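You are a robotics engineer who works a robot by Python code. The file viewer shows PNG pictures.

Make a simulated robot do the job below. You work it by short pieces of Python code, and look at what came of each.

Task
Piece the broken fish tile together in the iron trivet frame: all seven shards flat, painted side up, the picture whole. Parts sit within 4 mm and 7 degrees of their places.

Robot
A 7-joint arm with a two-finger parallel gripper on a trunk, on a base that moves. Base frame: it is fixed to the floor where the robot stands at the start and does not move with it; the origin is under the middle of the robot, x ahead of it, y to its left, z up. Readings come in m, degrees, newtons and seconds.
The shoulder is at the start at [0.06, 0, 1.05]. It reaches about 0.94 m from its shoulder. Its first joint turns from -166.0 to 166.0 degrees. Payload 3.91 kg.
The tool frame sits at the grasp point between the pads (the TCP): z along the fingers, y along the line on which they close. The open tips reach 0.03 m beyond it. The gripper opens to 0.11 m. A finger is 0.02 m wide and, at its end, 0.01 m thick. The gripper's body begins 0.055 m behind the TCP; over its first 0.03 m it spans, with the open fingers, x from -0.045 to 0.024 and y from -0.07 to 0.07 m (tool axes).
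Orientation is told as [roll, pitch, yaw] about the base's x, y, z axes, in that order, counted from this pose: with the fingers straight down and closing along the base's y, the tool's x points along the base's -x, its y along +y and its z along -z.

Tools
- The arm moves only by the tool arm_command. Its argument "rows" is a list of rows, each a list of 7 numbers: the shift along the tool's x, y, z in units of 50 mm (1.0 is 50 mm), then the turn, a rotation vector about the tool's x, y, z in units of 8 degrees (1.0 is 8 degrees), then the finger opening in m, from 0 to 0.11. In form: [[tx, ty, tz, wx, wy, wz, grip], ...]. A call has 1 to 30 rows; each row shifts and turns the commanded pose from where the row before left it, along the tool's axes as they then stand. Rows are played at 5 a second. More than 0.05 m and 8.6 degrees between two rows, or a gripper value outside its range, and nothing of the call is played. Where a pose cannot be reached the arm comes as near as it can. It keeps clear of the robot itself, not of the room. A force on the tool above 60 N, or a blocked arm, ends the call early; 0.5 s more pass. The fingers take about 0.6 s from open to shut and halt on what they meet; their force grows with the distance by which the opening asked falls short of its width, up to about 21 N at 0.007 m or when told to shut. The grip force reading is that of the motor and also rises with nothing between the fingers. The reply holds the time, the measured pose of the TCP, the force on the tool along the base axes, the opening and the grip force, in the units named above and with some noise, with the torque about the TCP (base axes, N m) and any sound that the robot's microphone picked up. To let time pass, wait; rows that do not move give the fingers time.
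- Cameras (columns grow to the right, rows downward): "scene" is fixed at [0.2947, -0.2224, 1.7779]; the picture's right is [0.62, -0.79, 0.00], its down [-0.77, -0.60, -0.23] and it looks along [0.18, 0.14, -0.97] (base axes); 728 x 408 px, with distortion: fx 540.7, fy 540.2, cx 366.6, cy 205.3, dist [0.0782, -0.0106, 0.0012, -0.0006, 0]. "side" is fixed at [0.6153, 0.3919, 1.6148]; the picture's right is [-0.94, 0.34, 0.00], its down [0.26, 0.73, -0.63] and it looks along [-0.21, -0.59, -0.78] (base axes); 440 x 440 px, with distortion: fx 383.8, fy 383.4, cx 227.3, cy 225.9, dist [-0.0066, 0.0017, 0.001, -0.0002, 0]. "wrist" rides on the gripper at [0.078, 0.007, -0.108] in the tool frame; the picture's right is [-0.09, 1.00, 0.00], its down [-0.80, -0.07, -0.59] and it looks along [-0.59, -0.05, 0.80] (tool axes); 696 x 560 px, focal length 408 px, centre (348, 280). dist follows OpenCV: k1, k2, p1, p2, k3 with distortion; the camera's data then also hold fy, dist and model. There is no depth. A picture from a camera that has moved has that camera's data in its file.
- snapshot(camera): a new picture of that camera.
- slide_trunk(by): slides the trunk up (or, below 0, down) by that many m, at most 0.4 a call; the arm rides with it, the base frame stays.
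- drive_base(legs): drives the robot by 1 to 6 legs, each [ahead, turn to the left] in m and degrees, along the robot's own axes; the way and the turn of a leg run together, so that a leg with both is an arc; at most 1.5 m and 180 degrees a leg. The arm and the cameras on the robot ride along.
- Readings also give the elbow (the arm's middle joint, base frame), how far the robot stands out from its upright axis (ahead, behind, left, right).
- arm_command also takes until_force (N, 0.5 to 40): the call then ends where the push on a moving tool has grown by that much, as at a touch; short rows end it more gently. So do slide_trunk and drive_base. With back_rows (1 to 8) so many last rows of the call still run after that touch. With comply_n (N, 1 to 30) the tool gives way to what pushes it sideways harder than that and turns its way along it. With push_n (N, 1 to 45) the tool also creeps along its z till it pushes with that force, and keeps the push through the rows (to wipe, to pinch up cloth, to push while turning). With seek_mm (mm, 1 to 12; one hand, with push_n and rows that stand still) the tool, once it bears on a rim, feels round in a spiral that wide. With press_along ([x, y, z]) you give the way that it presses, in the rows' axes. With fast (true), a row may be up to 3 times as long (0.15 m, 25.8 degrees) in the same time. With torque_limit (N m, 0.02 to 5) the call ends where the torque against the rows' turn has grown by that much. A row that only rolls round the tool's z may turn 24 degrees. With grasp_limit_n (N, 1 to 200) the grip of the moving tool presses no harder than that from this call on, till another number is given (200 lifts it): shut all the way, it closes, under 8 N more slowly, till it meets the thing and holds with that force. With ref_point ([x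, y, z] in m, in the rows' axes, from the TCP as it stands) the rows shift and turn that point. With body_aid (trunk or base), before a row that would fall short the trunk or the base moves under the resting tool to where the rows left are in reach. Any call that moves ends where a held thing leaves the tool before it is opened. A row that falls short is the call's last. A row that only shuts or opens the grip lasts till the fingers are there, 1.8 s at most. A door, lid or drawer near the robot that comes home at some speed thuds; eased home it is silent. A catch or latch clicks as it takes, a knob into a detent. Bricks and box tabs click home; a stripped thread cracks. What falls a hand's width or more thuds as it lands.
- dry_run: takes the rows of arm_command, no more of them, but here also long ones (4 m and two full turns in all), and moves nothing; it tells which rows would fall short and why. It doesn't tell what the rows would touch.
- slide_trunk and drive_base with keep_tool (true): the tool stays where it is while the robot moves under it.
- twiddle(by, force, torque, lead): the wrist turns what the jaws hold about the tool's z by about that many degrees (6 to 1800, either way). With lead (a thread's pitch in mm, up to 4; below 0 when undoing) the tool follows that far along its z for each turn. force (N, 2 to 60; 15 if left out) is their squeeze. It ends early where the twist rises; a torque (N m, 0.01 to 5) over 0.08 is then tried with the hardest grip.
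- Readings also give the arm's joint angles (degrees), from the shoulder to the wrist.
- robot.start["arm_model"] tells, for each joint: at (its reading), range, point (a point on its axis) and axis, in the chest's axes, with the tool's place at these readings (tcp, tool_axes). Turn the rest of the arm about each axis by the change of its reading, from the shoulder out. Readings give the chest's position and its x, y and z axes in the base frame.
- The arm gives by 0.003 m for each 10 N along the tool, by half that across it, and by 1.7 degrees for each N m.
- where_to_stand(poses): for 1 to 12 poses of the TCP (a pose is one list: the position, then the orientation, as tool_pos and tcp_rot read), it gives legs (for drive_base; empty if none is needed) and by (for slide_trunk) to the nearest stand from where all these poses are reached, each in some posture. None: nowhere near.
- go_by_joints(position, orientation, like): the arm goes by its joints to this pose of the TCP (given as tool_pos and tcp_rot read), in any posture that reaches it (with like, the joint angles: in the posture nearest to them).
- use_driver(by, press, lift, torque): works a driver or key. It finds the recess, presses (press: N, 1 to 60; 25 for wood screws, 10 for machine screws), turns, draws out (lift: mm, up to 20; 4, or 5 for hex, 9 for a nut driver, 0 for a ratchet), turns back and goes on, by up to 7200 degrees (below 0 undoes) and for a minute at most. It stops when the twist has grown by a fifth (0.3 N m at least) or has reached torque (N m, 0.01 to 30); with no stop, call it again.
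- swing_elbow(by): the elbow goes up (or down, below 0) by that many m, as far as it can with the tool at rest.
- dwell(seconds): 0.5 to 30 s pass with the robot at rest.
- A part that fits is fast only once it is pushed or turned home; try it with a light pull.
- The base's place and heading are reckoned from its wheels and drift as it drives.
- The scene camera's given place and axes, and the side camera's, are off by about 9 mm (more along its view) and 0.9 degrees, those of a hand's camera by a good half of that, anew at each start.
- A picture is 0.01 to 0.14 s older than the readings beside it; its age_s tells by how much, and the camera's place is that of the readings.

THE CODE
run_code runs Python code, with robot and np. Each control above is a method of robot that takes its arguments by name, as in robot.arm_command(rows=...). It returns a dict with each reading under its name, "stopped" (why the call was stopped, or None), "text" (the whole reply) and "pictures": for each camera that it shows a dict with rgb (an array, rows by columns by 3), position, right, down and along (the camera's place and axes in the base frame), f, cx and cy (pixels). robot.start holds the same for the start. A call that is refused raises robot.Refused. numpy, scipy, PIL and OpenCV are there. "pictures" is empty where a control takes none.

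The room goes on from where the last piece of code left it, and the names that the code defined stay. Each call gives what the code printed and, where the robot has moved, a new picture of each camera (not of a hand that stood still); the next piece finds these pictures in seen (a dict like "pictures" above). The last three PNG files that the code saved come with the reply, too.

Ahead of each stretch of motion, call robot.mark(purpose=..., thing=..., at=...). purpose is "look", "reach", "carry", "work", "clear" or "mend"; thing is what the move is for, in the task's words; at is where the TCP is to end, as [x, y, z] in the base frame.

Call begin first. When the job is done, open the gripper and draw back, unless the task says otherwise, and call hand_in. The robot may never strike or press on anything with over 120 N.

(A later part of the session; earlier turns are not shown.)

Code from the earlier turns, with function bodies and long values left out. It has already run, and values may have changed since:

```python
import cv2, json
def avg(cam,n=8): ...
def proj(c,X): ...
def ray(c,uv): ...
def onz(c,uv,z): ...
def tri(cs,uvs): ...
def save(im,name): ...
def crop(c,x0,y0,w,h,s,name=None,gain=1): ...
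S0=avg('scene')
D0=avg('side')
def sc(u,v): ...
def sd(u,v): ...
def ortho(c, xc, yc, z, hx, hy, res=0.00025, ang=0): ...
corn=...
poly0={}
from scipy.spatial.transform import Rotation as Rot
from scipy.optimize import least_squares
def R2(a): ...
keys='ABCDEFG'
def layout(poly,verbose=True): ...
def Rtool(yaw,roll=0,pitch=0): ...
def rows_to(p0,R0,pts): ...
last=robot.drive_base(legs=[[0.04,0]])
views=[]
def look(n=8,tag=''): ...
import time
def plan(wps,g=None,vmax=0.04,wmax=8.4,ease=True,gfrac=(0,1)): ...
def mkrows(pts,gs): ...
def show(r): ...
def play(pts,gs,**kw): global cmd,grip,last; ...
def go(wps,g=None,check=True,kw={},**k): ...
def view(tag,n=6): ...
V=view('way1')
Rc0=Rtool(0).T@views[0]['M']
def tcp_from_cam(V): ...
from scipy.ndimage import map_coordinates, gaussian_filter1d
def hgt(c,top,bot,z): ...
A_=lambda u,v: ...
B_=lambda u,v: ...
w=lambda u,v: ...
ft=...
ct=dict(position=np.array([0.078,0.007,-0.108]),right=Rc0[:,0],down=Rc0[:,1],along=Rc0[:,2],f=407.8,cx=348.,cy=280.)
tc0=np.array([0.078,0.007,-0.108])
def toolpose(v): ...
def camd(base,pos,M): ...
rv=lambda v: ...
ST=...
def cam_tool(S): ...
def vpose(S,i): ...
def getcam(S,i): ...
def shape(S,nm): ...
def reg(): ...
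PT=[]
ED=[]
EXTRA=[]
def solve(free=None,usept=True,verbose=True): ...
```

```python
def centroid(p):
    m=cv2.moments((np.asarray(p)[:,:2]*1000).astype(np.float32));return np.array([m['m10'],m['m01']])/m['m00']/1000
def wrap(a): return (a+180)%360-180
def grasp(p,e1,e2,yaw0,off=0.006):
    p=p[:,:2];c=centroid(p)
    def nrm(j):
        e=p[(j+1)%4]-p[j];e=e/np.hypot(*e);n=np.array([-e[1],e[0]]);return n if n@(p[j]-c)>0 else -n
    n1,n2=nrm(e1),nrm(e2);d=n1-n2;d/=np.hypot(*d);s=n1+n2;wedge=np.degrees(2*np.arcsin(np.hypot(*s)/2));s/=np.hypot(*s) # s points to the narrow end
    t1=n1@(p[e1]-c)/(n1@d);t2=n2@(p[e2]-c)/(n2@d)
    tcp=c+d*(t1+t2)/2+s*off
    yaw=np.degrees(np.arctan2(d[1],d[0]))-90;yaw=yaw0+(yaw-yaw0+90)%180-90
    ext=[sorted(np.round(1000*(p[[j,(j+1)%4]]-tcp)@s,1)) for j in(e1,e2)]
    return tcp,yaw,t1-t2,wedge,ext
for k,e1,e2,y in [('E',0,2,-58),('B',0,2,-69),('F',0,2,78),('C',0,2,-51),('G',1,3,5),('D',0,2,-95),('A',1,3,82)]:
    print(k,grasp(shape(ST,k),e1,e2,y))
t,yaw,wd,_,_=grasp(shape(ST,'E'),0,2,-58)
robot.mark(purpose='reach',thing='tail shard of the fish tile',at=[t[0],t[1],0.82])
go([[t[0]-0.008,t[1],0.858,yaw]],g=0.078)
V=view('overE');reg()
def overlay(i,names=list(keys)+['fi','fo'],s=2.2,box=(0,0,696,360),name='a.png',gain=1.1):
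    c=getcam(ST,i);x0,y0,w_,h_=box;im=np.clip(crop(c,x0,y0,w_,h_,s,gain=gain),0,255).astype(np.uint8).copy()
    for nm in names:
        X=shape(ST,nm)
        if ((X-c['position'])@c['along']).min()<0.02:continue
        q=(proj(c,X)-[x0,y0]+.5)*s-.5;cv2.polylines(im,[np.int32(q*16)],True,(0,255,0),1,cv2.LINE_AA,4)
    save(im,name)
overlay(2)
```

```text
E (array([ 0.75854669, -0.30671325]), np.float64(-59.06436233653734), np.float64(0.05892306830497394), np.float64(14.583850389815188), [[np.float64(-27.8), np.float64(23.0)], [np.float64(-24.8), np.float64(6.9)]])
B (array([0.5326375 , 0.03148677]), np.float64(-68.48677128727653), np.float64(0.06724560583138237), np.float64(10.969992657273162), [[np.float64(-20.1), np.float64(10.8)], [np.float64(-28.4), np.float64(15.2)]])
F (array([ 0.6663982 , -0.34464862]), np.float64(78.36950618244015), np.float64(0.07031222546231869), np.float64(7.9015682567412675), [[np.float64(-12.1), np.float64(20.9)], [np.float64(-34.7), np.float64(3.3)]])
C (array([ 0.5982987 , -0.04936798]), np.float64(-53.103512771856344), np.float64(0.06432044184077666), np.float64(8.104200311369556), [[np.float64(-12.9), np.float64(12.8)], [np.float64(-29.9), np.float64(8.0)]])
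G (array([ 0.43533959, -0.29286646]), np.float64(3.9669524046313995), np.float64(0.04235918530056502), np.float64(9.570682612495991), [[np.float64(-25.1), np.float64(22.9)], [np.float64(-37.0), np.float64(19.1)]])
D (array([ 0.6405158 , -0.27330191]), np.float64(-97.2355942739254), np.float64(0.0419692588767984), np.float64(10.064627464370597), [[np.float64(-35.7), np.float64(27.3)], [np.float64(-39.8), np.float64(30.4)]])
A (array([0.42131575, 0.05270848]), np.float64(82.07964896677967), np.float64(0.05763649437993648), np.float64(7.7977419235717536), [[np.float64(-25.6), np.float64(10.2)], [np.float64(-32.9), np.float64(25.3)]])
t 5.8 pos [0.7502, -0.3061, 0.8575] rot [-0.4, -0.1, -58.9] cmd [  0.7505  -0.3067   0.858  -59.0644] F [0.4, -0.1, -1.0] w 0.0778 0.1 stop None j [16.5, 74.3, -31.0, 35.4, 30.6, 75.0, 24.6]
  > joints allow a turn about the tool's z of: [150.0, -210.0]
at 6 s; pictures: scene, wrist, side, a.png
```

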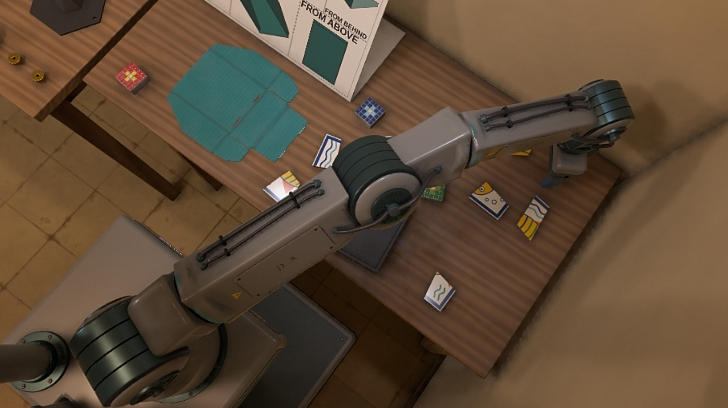

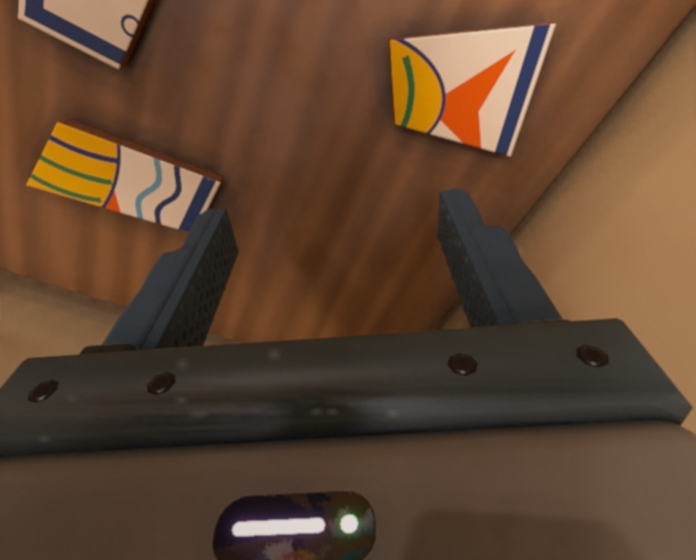

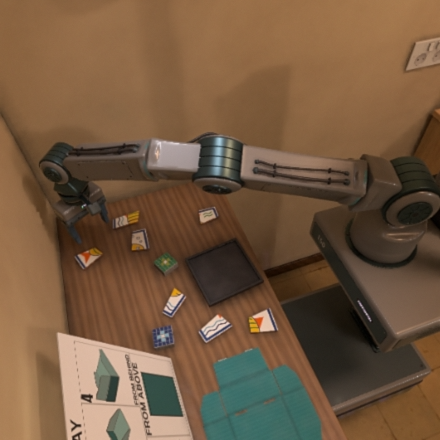

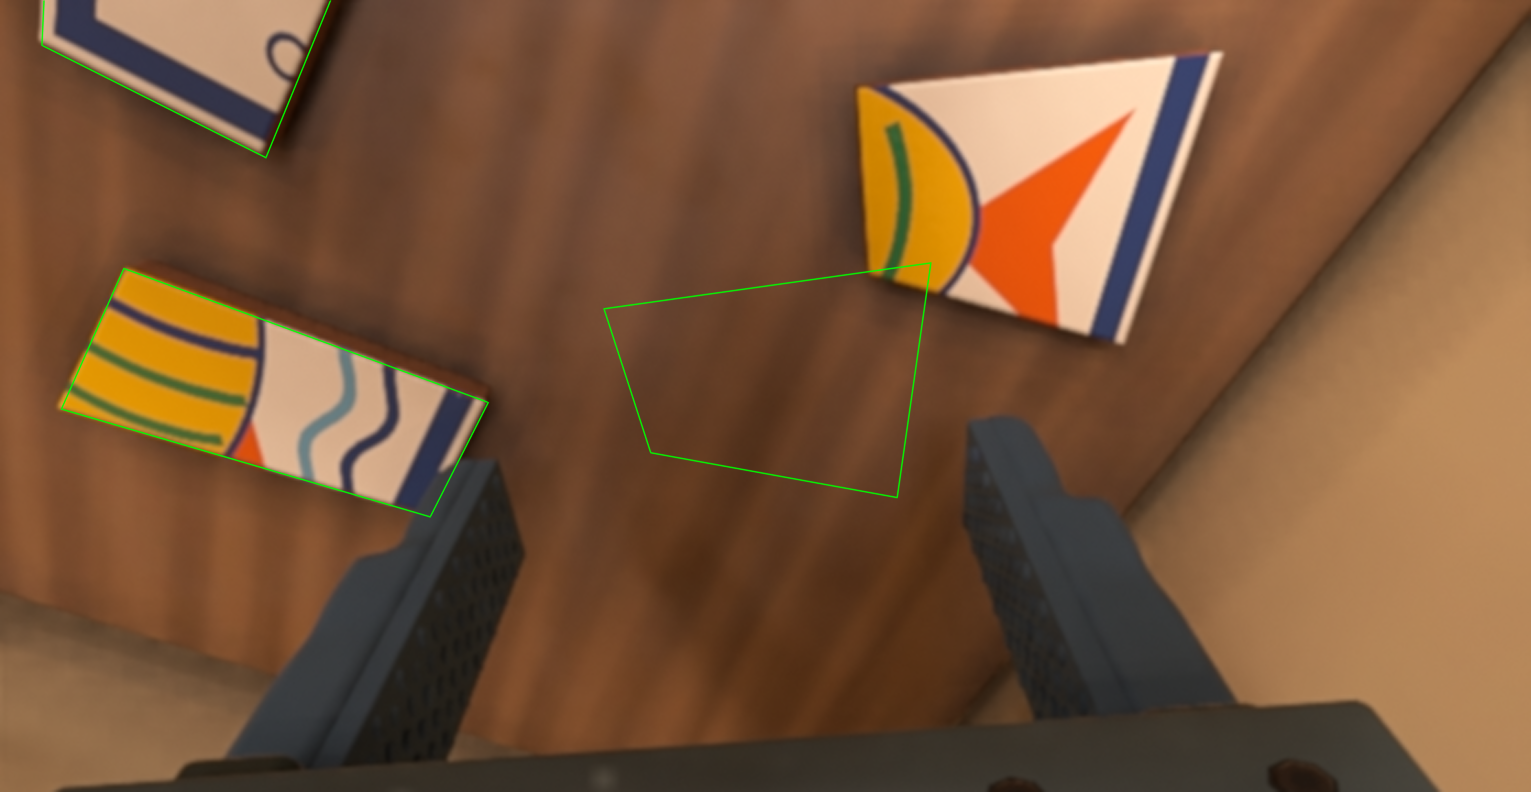

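```python
D1=avg('side');S1=avg('scene')
save(np.vstack([crop(D0,60,190,240,160,5,gain=1.3),crop(D1,60,190,240,160,5,gain=1.3)]),'a.png')
c2=getcam(ST,2)
En=onz(c2,[w(1223,52),w(1123,345),w(870,273),w(857,87)],ST['zs'][0]);Eo=shape(ST,'E')
for p in(Eo,En):
    e=np.roll(p,-1,0)-p;print(np.round(p.mean(0),4),np.round(np.linalg.norm(e,axis=1)*1000,1),np.round(np.degrees(np.arctan2(e[:,1],e[:,0])),1))
print(proj(getcam(ST,'sd'),En))
print(last['text'])
```

```text
[ 0.7553 -0.3021  0.7863] [51.1 55.9 31.9 64.2] [ -66.4 -165.8  128.2   33.6]
[ 0.7804 -0.2496  0.7863] [50.8 54.3 31.4 62. ] [ -69.7 -169.4  123.9   30.6]
[[ 82.09163929 271.91833475]
 [ 73.20217658 259.04838084]
 [ 93.57281403 250.4115465 ]
 [101.64823985 256.30646184]]
time_s: 5.8
tool_pos: [0.7502, -0.3061, 0.8575]
tcp_rot: [-0.4, -0.1, -58.9]
wrist_force: [0.4, -0.1, -1.0]
torque: [-0.06, -0.02, 0.02]
gripper_width: 0.0778
finger_force: 0.1
joint angles: [16.5, 74.3, -31.0, 35.4, 30.6, 75.0, 24.6]
elbow: [0.4548, -0.123, 1.1234]
joints allow a turn about the tool's z of: [150.0, -210.0]
trunk travel left (down, up): [-0.495, 0.115]
robot x, y, heading: [0.0419, -0.001, 0.2]
stands out: [0.77, 0.25, 0.258, 0.36]
chest position: [0.0407, 0.0001, 1.0503]
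chest axes: [[1.0, 0.0006, -0.0001], [-0.0006, 1.0, -0.0001], [0.0001, 0.0001, 1.0]]
at 6 s; pictures: a.png
```

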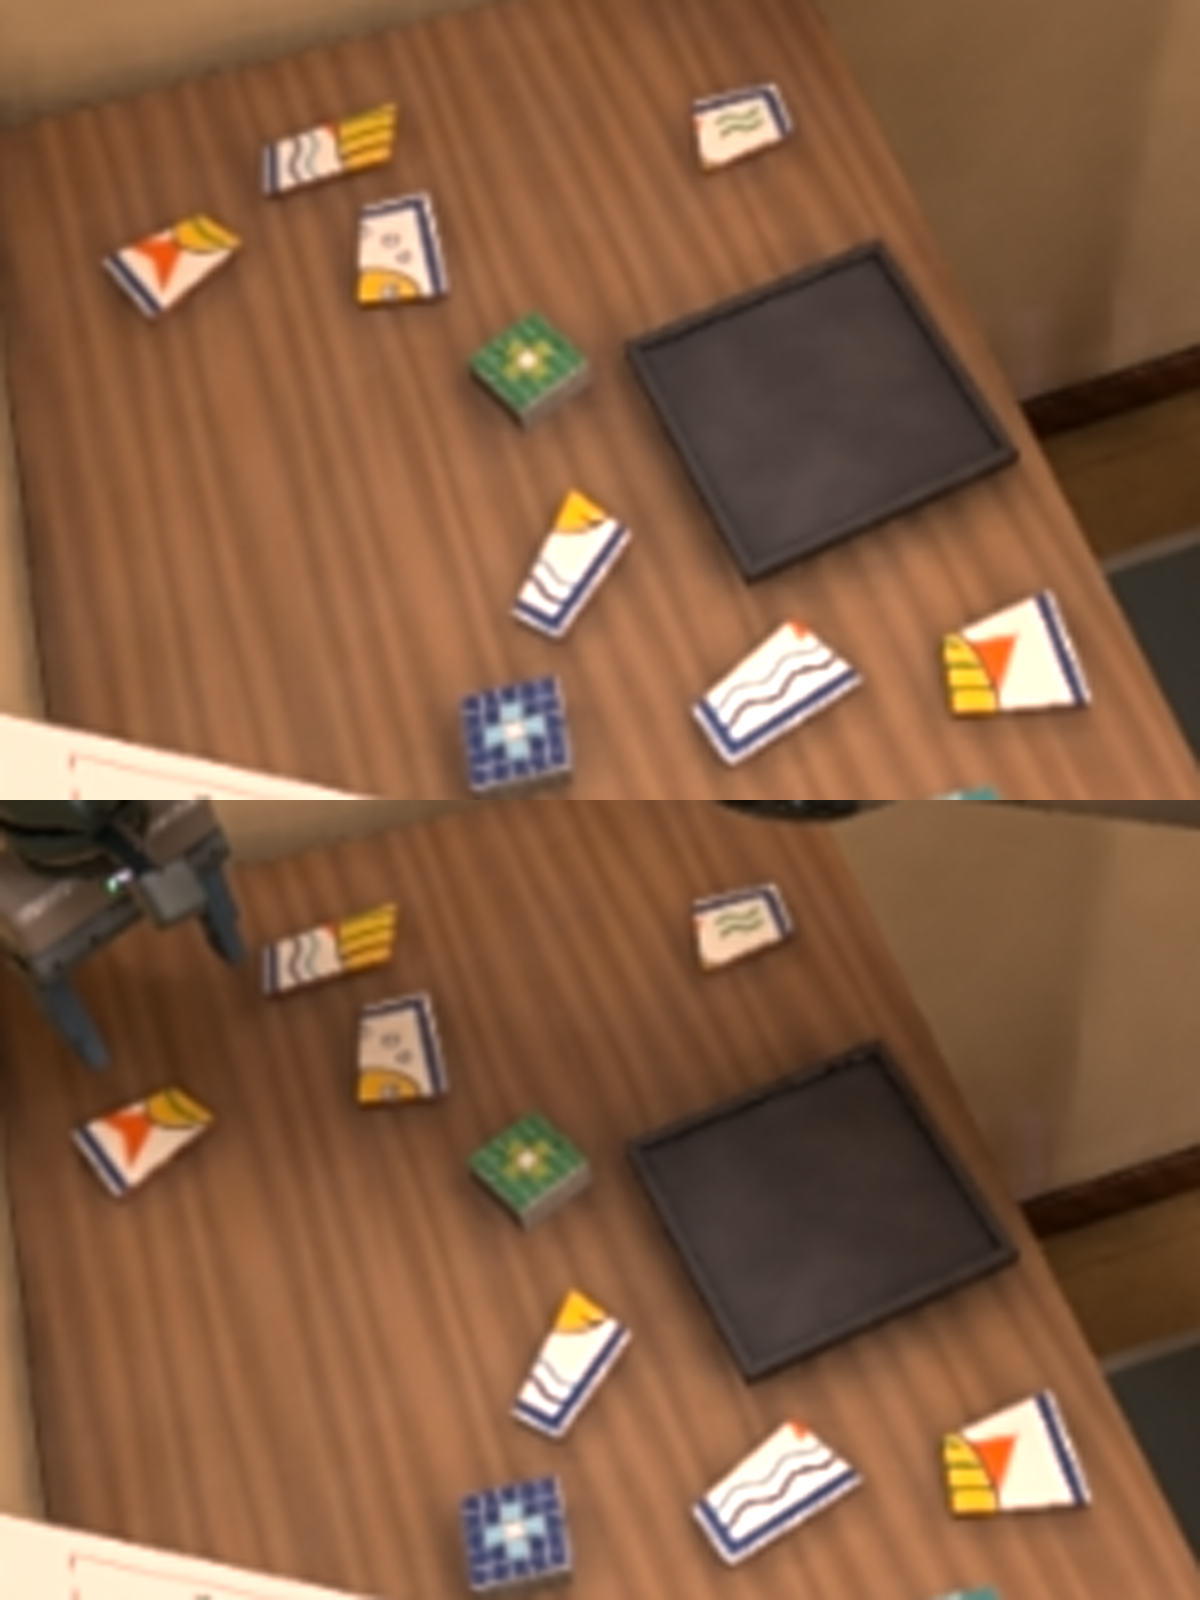

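```python
ST['pe']=ST['pE'].copy();ST['pE']=En[:,:2].ravel().copy()
PT[:]=[(i,'e' if nm=='E' else nm,j,uv) for i,nm,j,uv in PT]
for nm,j,a in [('E',0,w(1223,52)),('E',1,w(1123,345)),('E',2,w(870,273)),('E',3,w(857,87)),('F',3,w(126,269)),('F',2,w(58,407)),('F',0,w(489,402)),('D',1,w(266,156)),('D',2,w(40,44))]:PT.append((2,nm,j,a))
def dists(p):
    p=p.reshape(4,2);return np.array([np.hypot(*(p[a]-p[b])) for a,b in[(0,1),(1,2),(2,3),(3,0),(0,2),(1,3)]])
EXTRA[:]=[lambda S:(dists(S['pe'])-dists(S['pE']))/0.0001]
solve(verbose=False)
def gmask(wd):
    # True where the gripper hides the picture
    m=np.zeros((560,696),np.uint8);cv2.fillPoly(m,[np.int32([[0,352],[620,312],[696,312],[696,560],[0,560]])],1)
    ct=cam_tool(ST)
    for s in(-1,1):
        for z0,z1,t in[(0.0305,-0.005,0.0095),(0.002,-0.06,0.019)]:
            P=[[x,s*(wd/2+y),z] for x in(-.0098,.0098) for y in(-.0003,t) for z in(z0,z1)]
            cv2.fillConvexPoly(m,cv2.convexHull(np.int32(np.round(proj(ct,P)))),1)
    return cv2.dilate(m,np.ones((5,5),np.uint8))>0
def edgepts(c,X,j,kind,rng,mask=None,step=2.0,trim=2.5,hide=None):
    q=proj(c,X);a,b=q[j],q[(j+1)%4];L=np.hypot(*(b-a));e=(b-a)/L;n=np.array([e[1],-e[0]])
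    if n@(a-q.mean(0))<0:n=-n
    if L>900 or L<2*trim+3:return np.zeros((0,2))
    H,W=c['rgb'].shape[:2];t=np.arange(trim,L-trim,step);P=a+np.outer(t,e)
    ok=(P[:,0]>4)&(P[:,0]<W-5)&(P[:,1]>4)&(P[:,1]<H-5);P=P[ok]
    if mask is not None:P=P[~mask[np.int32(P[:,1]),np.int32(P[:,0])]]
    if len(P)==0:return P
    s=np.arange(-rng-2,rng+2.01,0.1);Q=P[:,None]+s[None,:,None]*n
    rgb=c['rgb']
    if kind=='shard':ch=rgb[...,1];sg=-1;th=14
    elif kind=='dark':ch=rgb.mean(2);sg=-1;th=3      # darker outward
    elif kind=='bright':ch=rgb.mean(2);sg=1;th=3     # brighter outward
    elif kind=='wood':ch=rgb[...,0]-rgb[...,2];sg=1;th=4
    pr=map_coordinates(ch.astype(np.float32),[Q[...,1],Q[...,0]],order=3,mode='nearest')
    g=sg*gaussian_filter1d(pr,3,axis=1,order=1,mode='nearest')*10
    g=g[:,20:-20];s=s[20:-20];k=g.argmax(1);v=g.max(1);ok=(k>0)&(k<len(s)-1)&(v>th)
    if ok.any():ok&=v>0.55*np.percentile(v[ok],70)
    return (P+np.outer(s[k],n))[ok]
def thin(P,n=8):
    if len(P)<3:return None
    m=P.mean(0);u=np.linalg.svd(P-m)[2];d=(P-m)@u[1]
    for _ in range(3):
        ok=np.abs(d-np.median(d))<max(0.3,2.5*1.48*np.median(np.abs(d-np.median(d))));m=P[ok].mean(0);u=np.linalg.svd(P[ok]-m)[2];d=(P-m)@u[1]
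    t=(P[ok]-m)@u[0];return m+np.outer([-t.std(),t.std()],u[0]),int(ok.sum()),d[ok].std()
def collect(i,names,rng=2.0,mask=None):
    c=getcam(ST,i);out=[]
    if mask is None and isinstance(i,int):mask=gmask(views[i]['w'])
    for nm in names:
        X=shape(ST,nm)
        if ((X-c['position'])@c['along']).min()<0.02:continue
        for j in range(4):
            if nm[0]=='f':
                mid=(X[j]+X[(j+1)%4])/2;o=mid-X.mean(0);o/=np.linalg.norm(o);dv=c['position']-mid;face=(dv@o)/dv[2]
                if nm=='fi':
                    if face>-0.25:continue
                    kind='bright'
                else:
                    if face>0.2:kind='dark'
                    elif face<0:kind='wood'
                    else:continue
            else:kind='shard'
            P=edgepts(c,X,j,kind,rng,mask);T=thin(P)
            if T is None or T[1]<4:continue
            sg=np.hypot(0.3 if (nm[0]=='f' or not isinstance(i,int)) else 0.18,(T[2]+.15)/np.sqrt(T[1]/2))
            out.append((i,nm,j,T[0],sg))
    return out
oth=list('ABCDFG')+['fi','fo']
for it in range(2):
    ED[:]=collect('sc',oth+['e'],1.5)+collect('sd',oth+['e'],1.5)+collect(0,oth)+collect(1,oth)+collect(2,['D','E','F'],3)
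    dd=solve(usept=False,verbose=it==1)
print([(e[0],e[1],e[2],np.round(d,1).tolist()) for e,d in zip(ED,dd) if np.abs(d).max()>0.6])
LP,lx=layout({k:shape(ST,k)[:,:2] for k in keys})
overlay(2)
crop(S0,560,90,168,130,7,'b.png',1.5);crop(D0,0,90,130,160,7,'c.png',1.5)
```

```text
cost 30.700839427608642 410
wc [-4.2   3.26  1.23 -8.06 -3.48 -0.25] +- [0.26 0.28 1.75 1.54 1.63 1.15]
sc [ -3.92  -5.89  10.42  -4.25  -8.81 -14.94] +- [4.55 4.73 2.58 4.6  4.59 1.6 ]
sd [  0.15   2.23  -3.74   4.   -10.61   6.49] +- [4.01 2.7  3.45 3.45 3.99 2.12]
zs [785.9] +- [1.86]
zf [797.74] +- [1.89]
fr [461.25 -97.   131.22  66.83  73.98] +- [0.49 0.61 2.25 0.2  0.18]
fg [ 9.15 29.96] +- [0.08 1.75]
bias [ 92.86 204.12 529.18] +- [60.3  62.43 85.67]
v0 [ 0.18  0.06  0.14 -0.13 -0.62  0.27] +- [0.45 0.43 0.45 0.91 0.97 0.79]
v1 [-0.28 -0.06 -0.36  0.26  0.48 -0.67] +- [0.37 0.35 0.38 0.9  0.95 0.84]
v2 [ 0.1   0.01  0.19  0.12 -0.04  0.39] +- [0.48 0.43 0.45 0.98 0.99 0.98]
[('sc', 'fi', 0, [0.6, 0.6])]
[-0.2  0.3  0.  -0.2 -0.1  0.1 -0.3 -0.2  0.2  0.4  0.6  0.4 -0.  -0.3 -0.2 -0.2  0.1  0.3 -0.2 -0.2 -0.2 -0.1  0.1 -0.2  0.1 -0.2  0.   0.   0.2  0.2 -0.   0.3 -0.1  0.2  0.   0.5  0.3 -0.2  0.5
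  0.4  0.1  0.2  0.1  0.3 -0.2 -0.3 -0.   0.2 -0.1] 64.98877790701852
at 6 s; pictures: a.png, b.png, c.png
```

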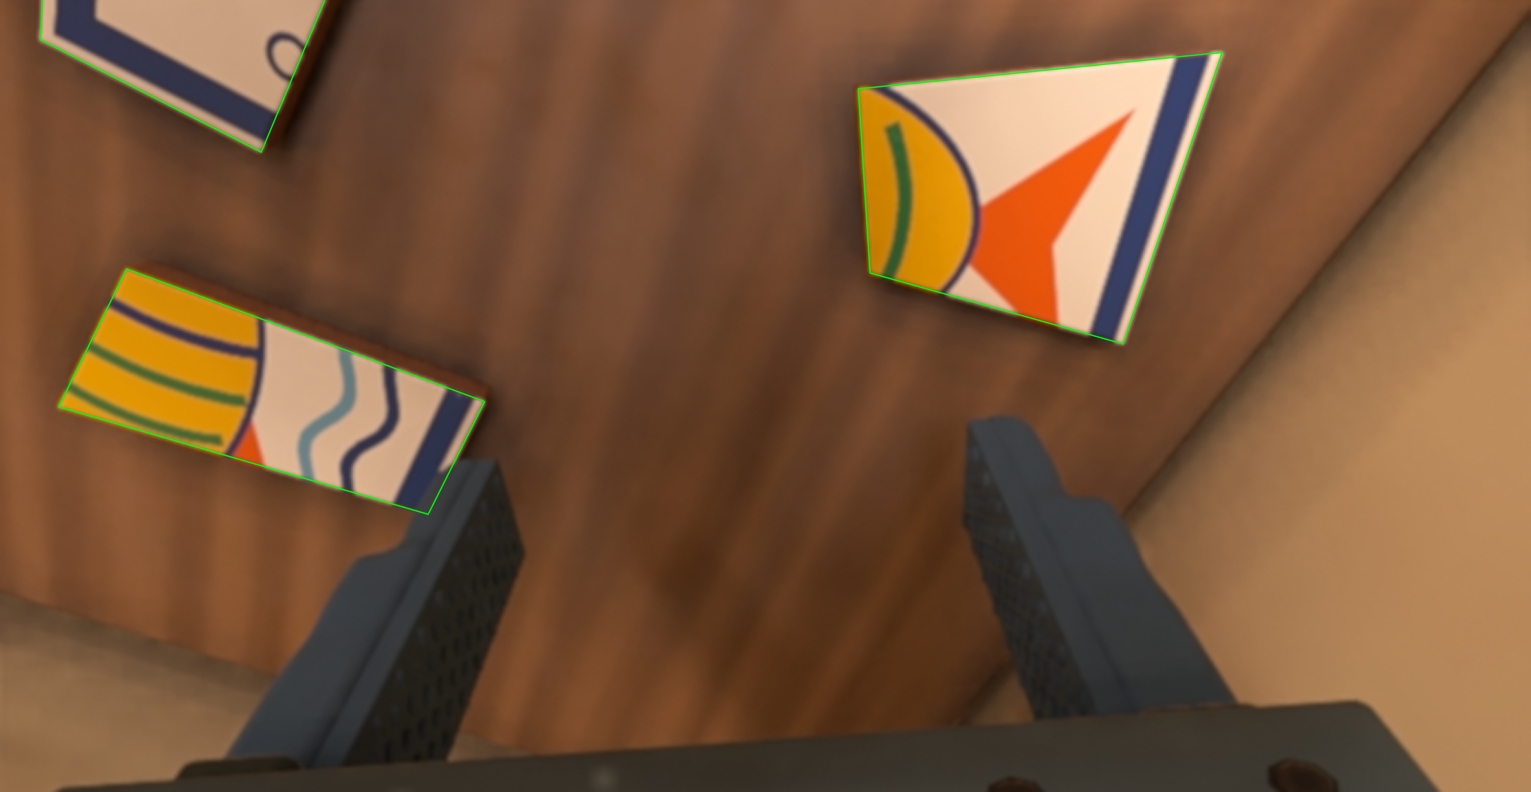

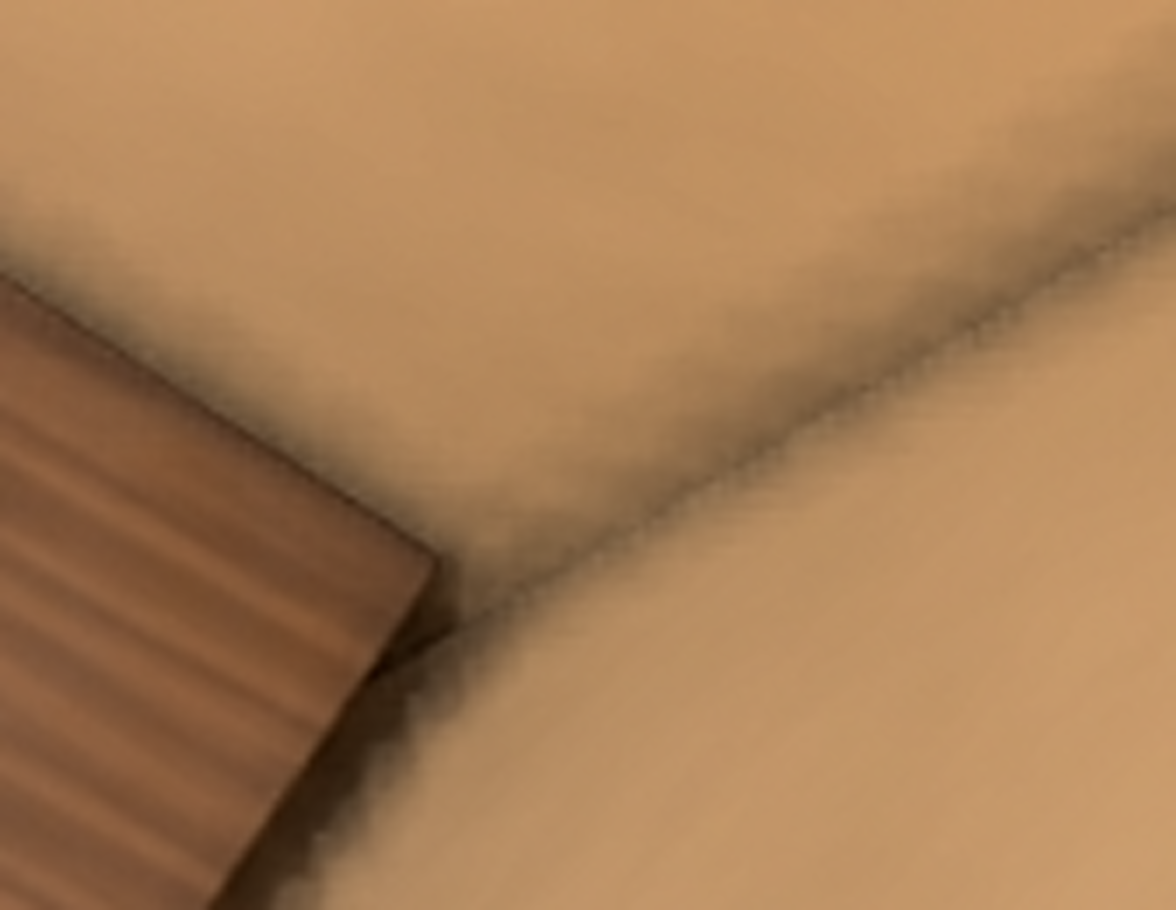

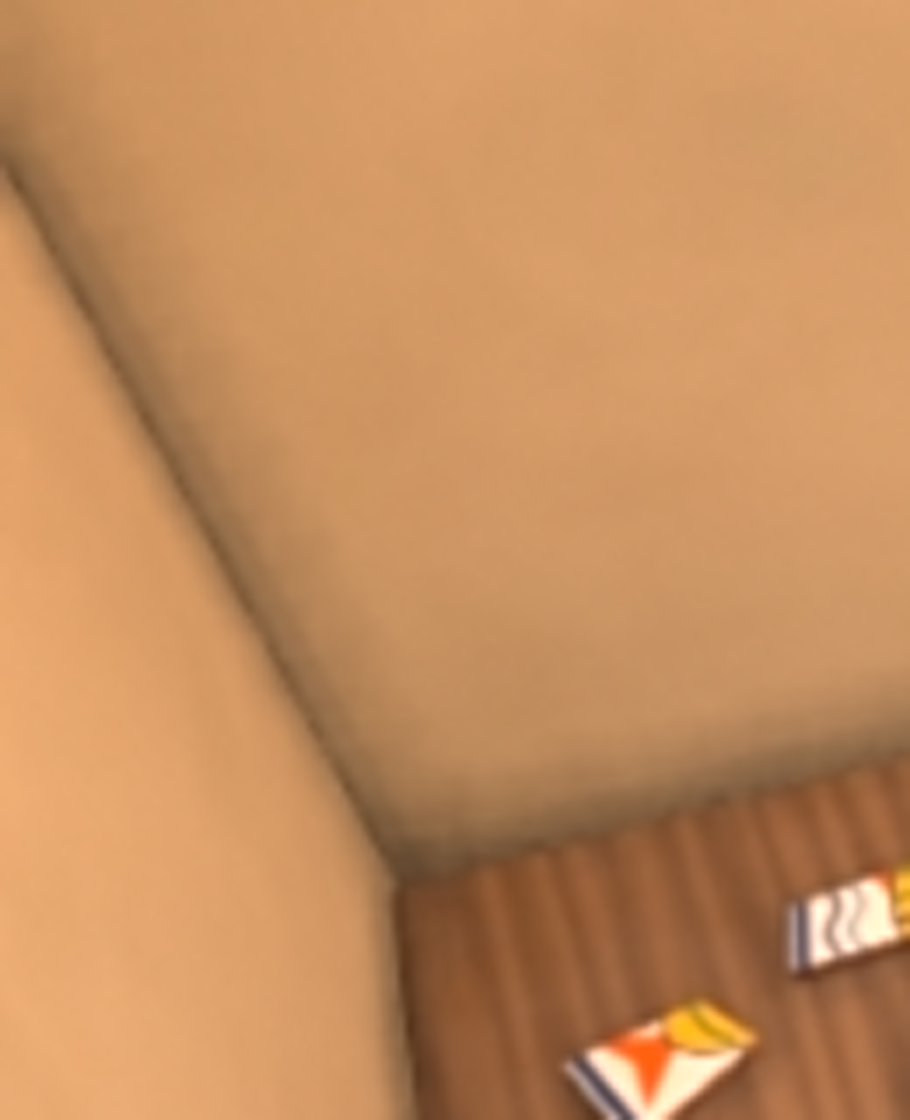

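```python
cs,cd=getcam(ST,'sc'),getcam(ST,'sd')
d1=ray(cs,[[560+470/7,90+622/7],[560+1160/7,90+213/7]])[:,:2];d2=ray(cd,[[10/7,90+165/7],[390/7,90+855/7]])[:,:2]
for a in d1:
  for b in d2:
    t=np.linalg.solve(np.c_[a,-b],cd['position'][:2]-cs['position'][:2]);print('corner',cs['position'][:2]+a*t[0])
print('table corner',onz(cs,[[560+440/7,90+558/7]],0.78),onz(getcam(ST,2),[[690,10],[520,225]],0.78))
for e1,e2,y in[(0,2,-60),(1,3,20)]:
    G_=grasp(shape(ST,'E'),e1,e2,y,0.007);print(G_);t,yaw=G_[:2]
    R=Rtool(yaw);print('body max x',max((R@[x,y_,0])[0] for x in(-.045,.024) for y_ in(-.07,.07))+t[0], 'reach',np.hypot(t[0]-.1007,t[1]))
    pts,gs=plan([[t[0],t[1],0.84,yaw],[t[0],t[1],0.809,yaw]]);print(robot.dry_run(rows=mkrows(pts,gs))['text'])
crop(D1,20,130,130,140,8,'a.png',1.6);crop(S1,500,60,160,140,8,'b.png',1.6)
```

```text
corner [ 0.85145856 -0.45811327]
corner [ 0.85051509 -0.45772654]
corner [ 0.85108698 -0.45677144]
corner [ 0.85014561 -0.45638757]
table corner [[ 0.84792313 -0.436251    0.78      ]] [[ 0.84452328 -0.18857213  0.78      ]
 [ 0.84763692 -0.29026606  0.78      ]]
(array([ 0.7839604 , -0.25537491]), np.float64(-63.00745727174042), np.float64(0.057155831112818675), np.float64(13.284694579728392), [[np.float64(-29.2), np.float64(21.2)], [np.float64(-24.9), np.float64(6.1)]])
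body max x 0.8667593446725339 reach 0.7294251958868866
every row is in reach
(array([ 0.77617207, -0.25095485]), np.float64(20.887051198363622), np.float64(0.04142072541820388), np.float64(20.00733252161861), [[np.float64(-33.1), np.float64(20.5)], [np.float64(-33.6), np.float64(27.4)]])
body max x 0.8431717777983231 reach 0.7205836892041757
every row is in reach
at 6 s; pictures: scene, wrist, side, a.png, b.png
```

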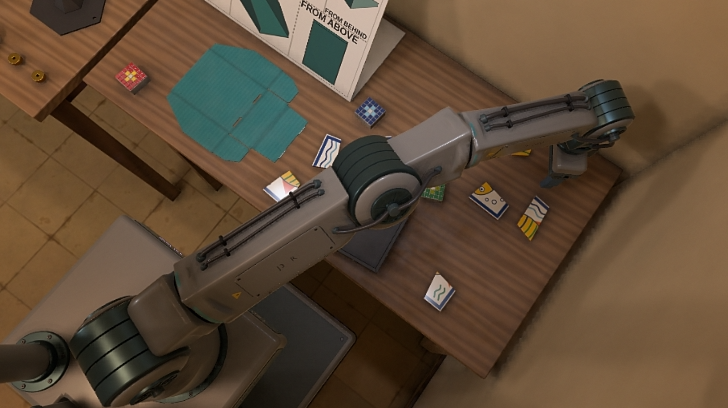

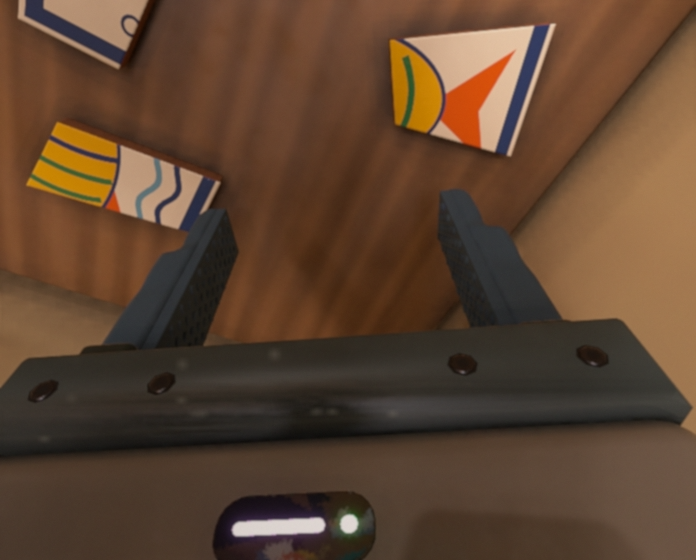

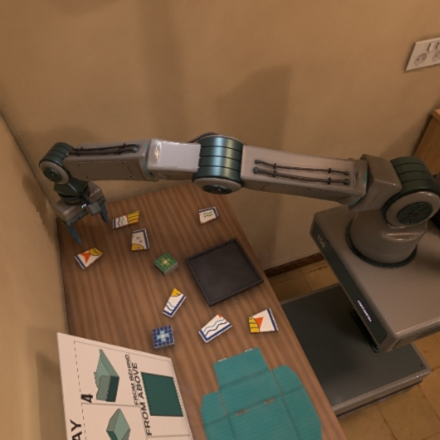

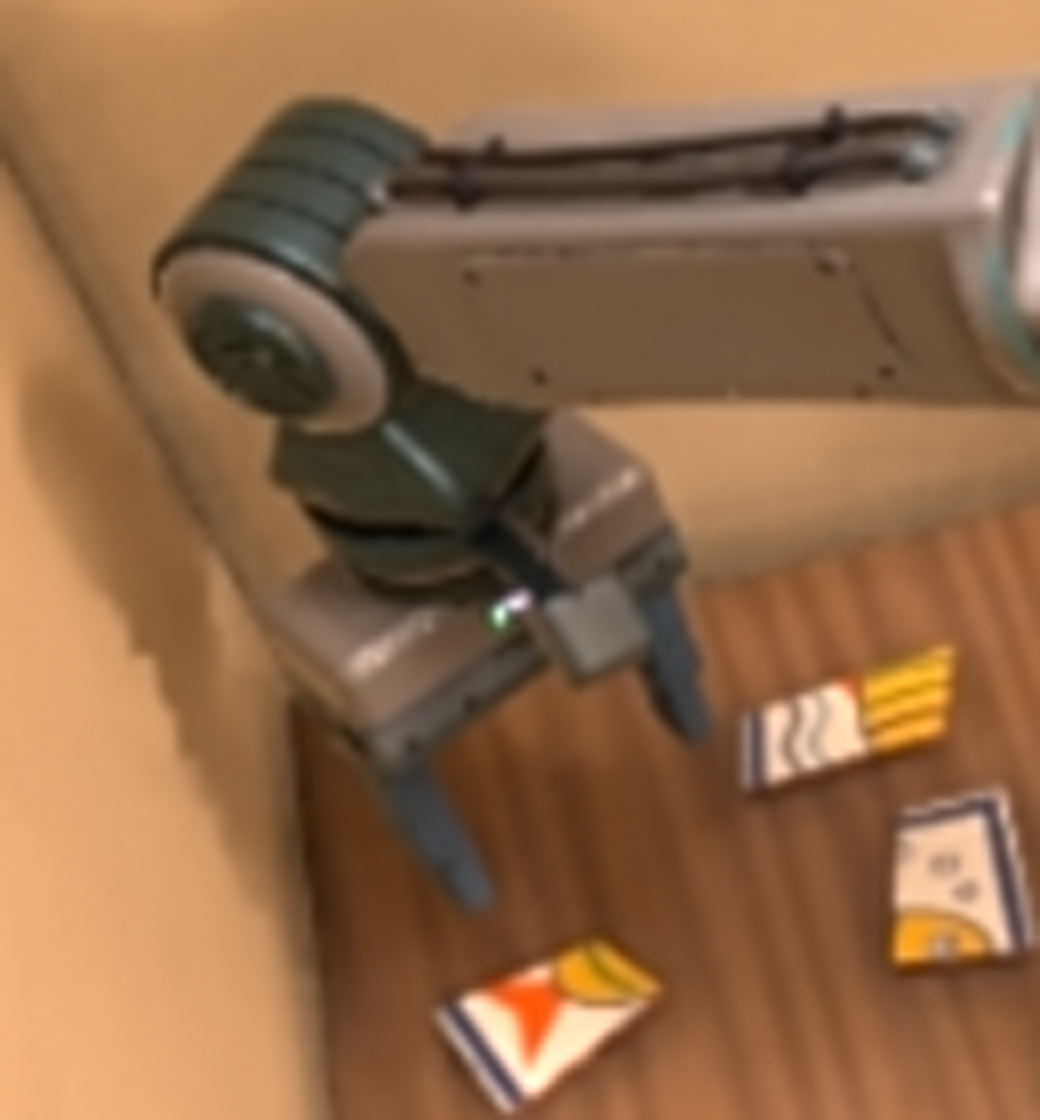

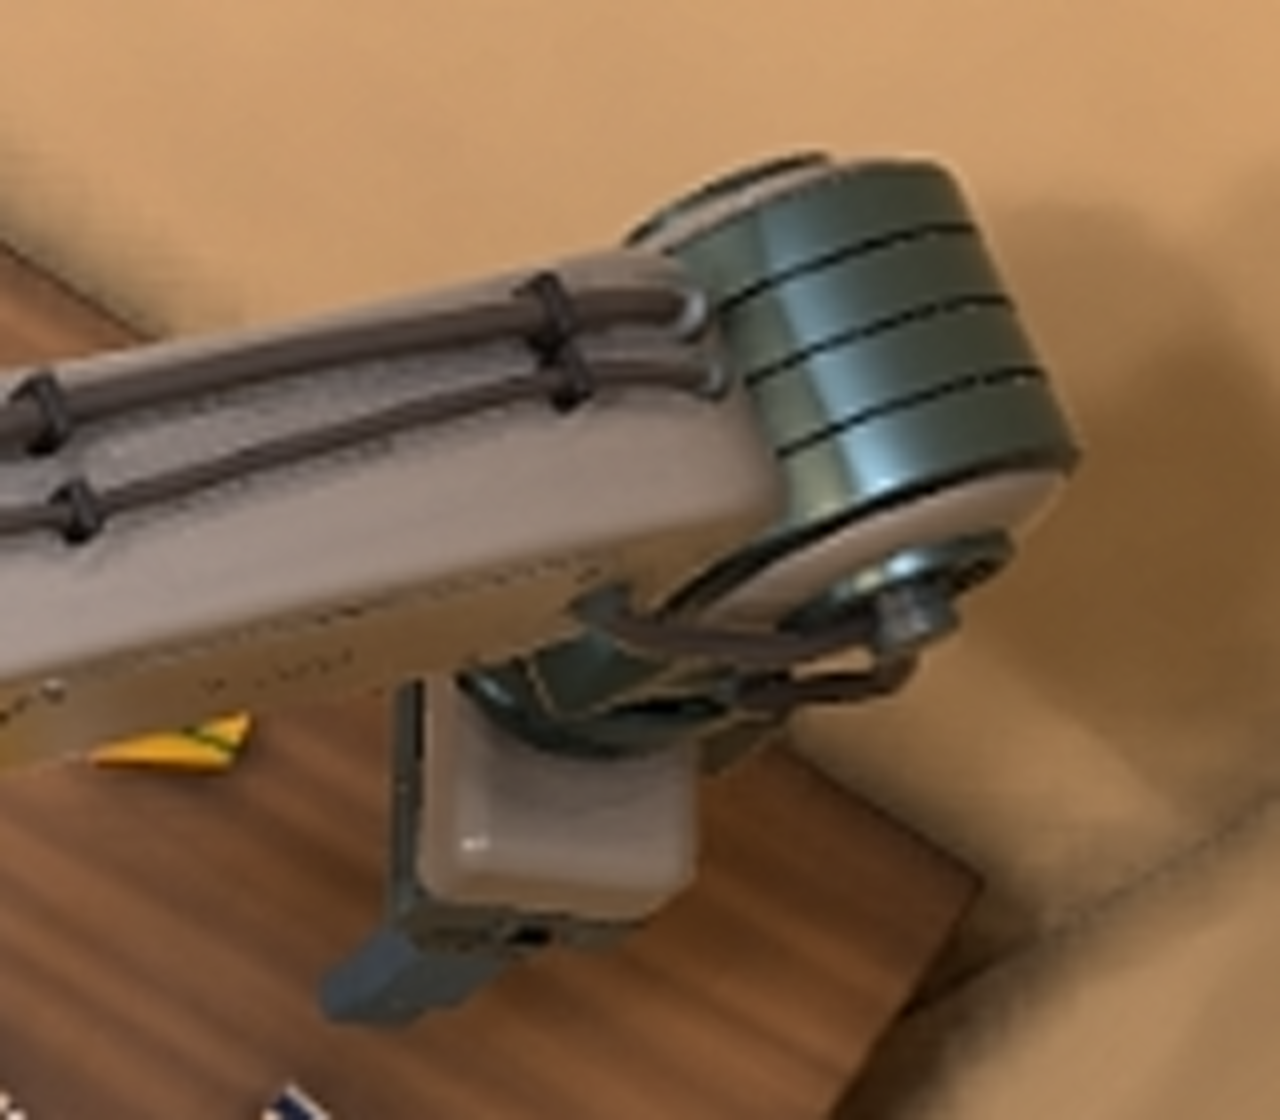

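```python
t,yaw,wd,_,_=grasp(shape(ST,'E'),1,3,20,0.009);yaw=19.
wp=[[0.752,-0.278,0.848,-24],[t[0],t[1],0.828,yaw]]
pts,gs=plan(wp)
print([round(max((Rtool(p[3])@[x,y_,0])[0] for x in(-.045,.024) for y_ in(-.07,.07))+p[0],4) for p in pts])
robot.mark(purpose='reach',thing='tail shard of the fish tile',at=[t[0],t[1],0.8125])
go(wp,g=0.058)
V=view('overE2');reg();overlay(3)
```

```text
[np.float64(0.8337), np.float64(0.8325), np.float64(0.8299), np.float64(0.8258), np.float64(0.8205), np.float64(0.815), np.float64(0.8098), np.float64(0.8089), np.float64(0.8235), np.float64(0.8348), np.float64(0.8396)]
t 8.5 pos [0.773, -0.2503, 0.8282] rot [-0.2, -0.1, 19.1] cmd [ 0.7743 -0.2517  0.828  19.    ] F [-0.6, 0.1, -0.9] w 0.0581 0.0 stop None j [15.3, 75.0, -17.7, 35.8, 18.0, 70.6, -45.2]
  > joints allow a turn about the tool's z of: [220.0, -130.0]
at 9 s; pictures: scene, wrist, side, a.png
```

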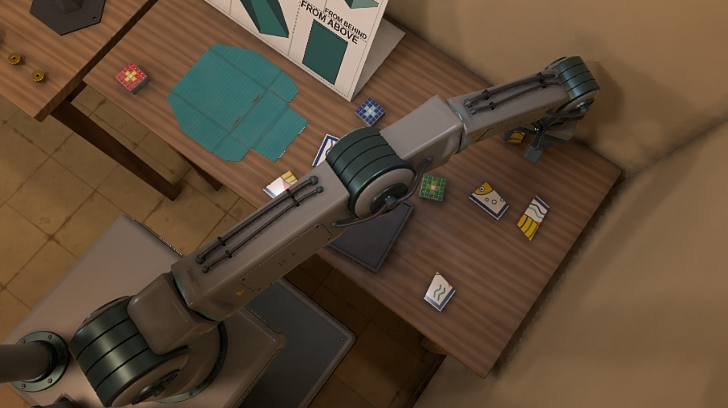

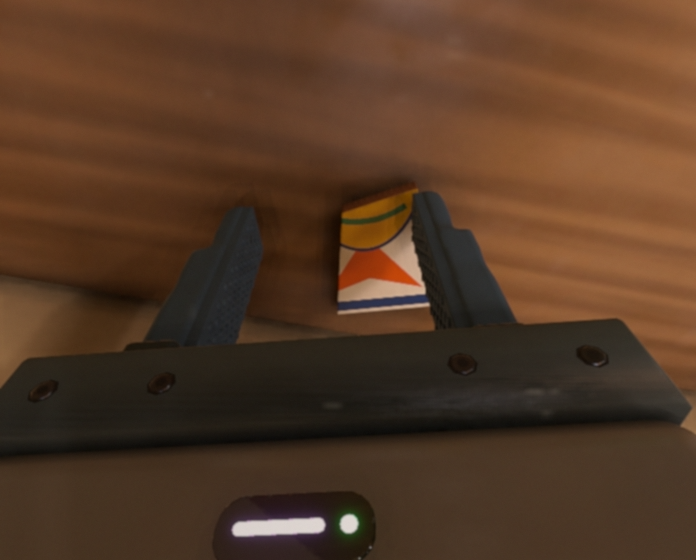

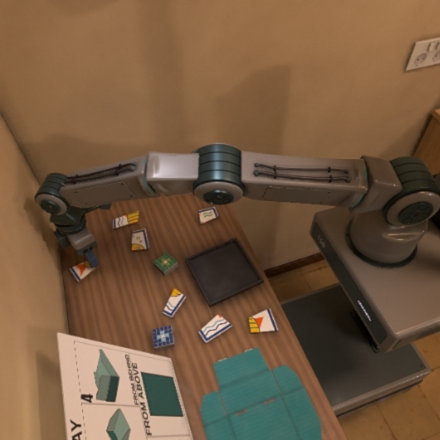

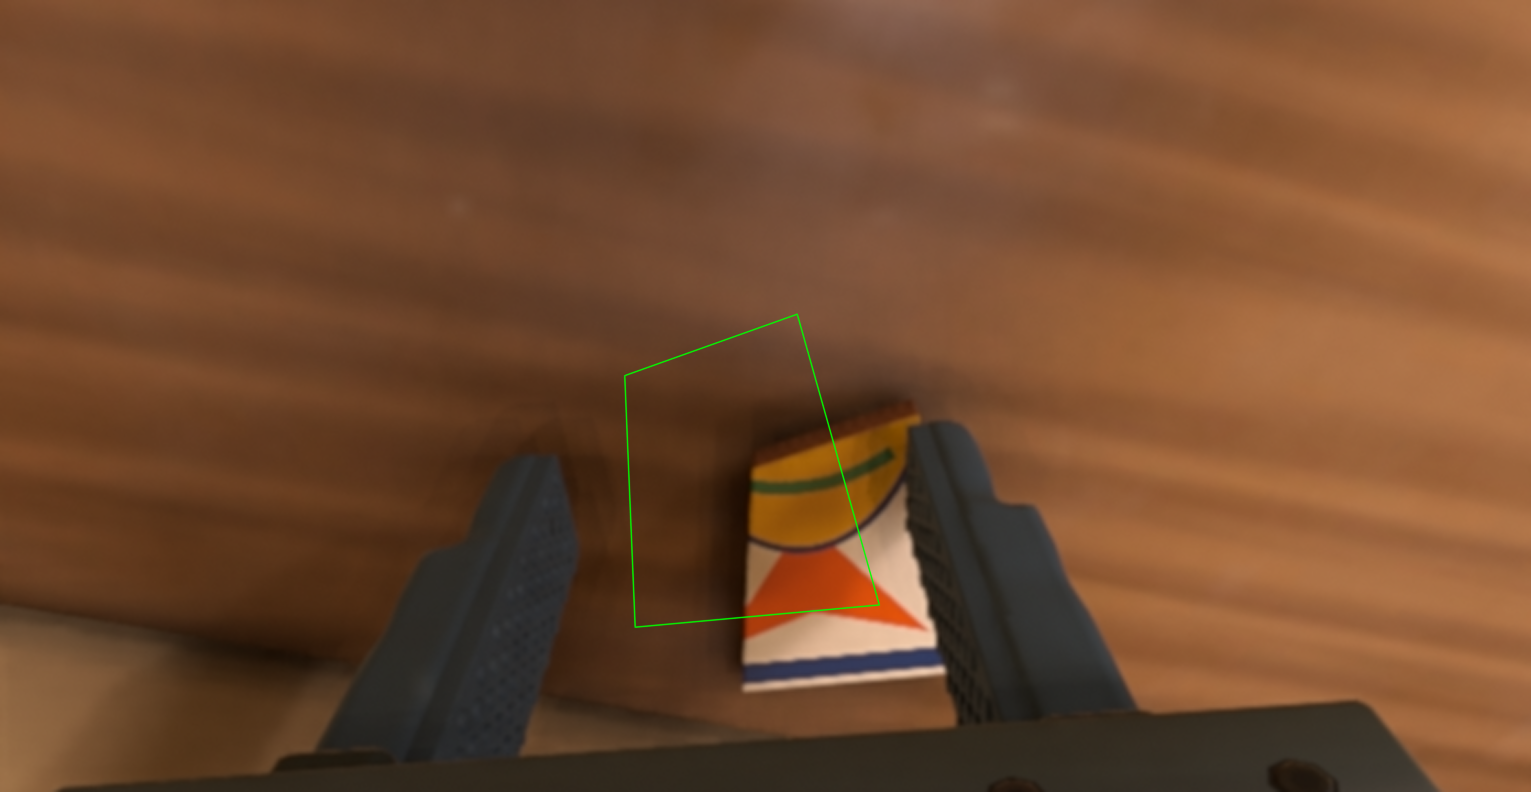

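```python
def fitpose(c,loc,z,x0,mask=None,rngs=(6,3,2),freez=False,bias=0.5,edges=range(4),kinds=None,tilt=False):
    # rigid fit of outline loc (4x2) to the picture edges; x = cx,cy,angle,z
    x=np.array([*x0,z,0,0],float)
    def X_(x):
        q=loc@R2(x[2]).T;return np.c_[q+x[:2],x[3]+q@np.radians(x[4:6])]
    for rng in rngs:
        obs=[]
        for j in edges:
            T=thin(edgepts(c,X_(x),j,'shard',rng,mask))
            if T is not None and T[1]>=4:obs.append((j,T[0],np.hypot(.15,(T[2]+.15)/np.sqrt(T[1]/2)),T[1]))
        def f(x):
            q=proj(c,X_(x));r=[]
            for j,uv,sg,_ in obs:
                a=q[j];e=q[(j+1)%4]-a;e=e/np.hypot(*e);r+=list(((uv-a)@[e[1],-e[0]]-bias)/sg)
            return np.array(r+[(x[3]-z)/(0.003 if freez else 1e-6)]+list(x[4:6]/(2 if tilt else 1e-3))+list((x[:3]-x0)/[.02,.02,20]))
        s=least_squares(f,x,x_scale=[.001,.001,1,.001,1,1]);x=s.x
    return x,X_(x),[(o[0],o[3]) for o in obs],np.round(s.fun[:-6],1)
def rigid(loc,P):
    P=np.asarray(P)[:,:2];a=loc-loc.mean(0);b=P-P.mean(0);an=np.degrees(np.arctan2((a[:,0]*b[:,1]-a[:,1]*b[:,0]).sum(),(a*b).sum()))
    return np.array([*(P.mean(0)-R2(an)@loc.mean(0)),an])
LOC={k:(LP[k]-centroid(LP[k]/1000)*1000)/1000 for k in keys}
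c3=getcam(ST,3)
q=onz(c3,[w(743,691),w(753,465),w(920,415)],ST['zs'][0]);x0=rigid(LOC['E'][1:],q)
print('first',rigid(LOC['E'],shape(ST,'e')),'second',rigid(LOC['E'],shape(ST,'E')))
print(fitpose(c3,LOC['E'],ST['zs'][0],x0,gmask(0.058),freez=True))
for i in range(3):
    time.sleep(0.7);p=robot.snapshot(camera='wrist')['pictures']['wrist'];c=dict(c3);c['rgb']=p['rgb'].astype(np.float32)
    print(fitpose(c,LOC['E'],ST['zs'][0],x0,gmask(0.058))[0])
D2=avg('side');crop(D2,20,150,130,150,8,'a.png',1.6);crop(V,220,150,300,190,5,'b.png',1.6)
```

```text
first [   0.75770461   -0.30096773 -156.80077217] second [   0.78261488   -0.2482045  -159.63736623]
(array([   0.79480237,   -0.22258988, -159.42149118,    0.78547821,    0.00000013,   -0.00000012]), array([[ 0.81055403, -0.18957817,  0.78547821],
       [ 0.8283701 , -0.23706241,  0.78547821],
       [ 0.77490605, -0.24755092,  0.78547821],
       [ 0.75749566, -0.22159336,  0.78547821]]), [(0, 43), (1, 32), (2, 27)], array([ 0.2, -0.2, -0.1,  0.2, -0.5,  0.4]))
[   0.79451466   -0.22262697 -159.44192315    0.78589806   -0.00001202   -0.00000503]
[   0.79454132   -0.22262269 -159.43093174    0.78589806   -0.0000145    -0.00000607]
[   0.79452499   -0.22262633 -159.49557213    0.78589806   -0.00001066   -0.00000496]
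at 9 s; pictures: a.png, b.png
```

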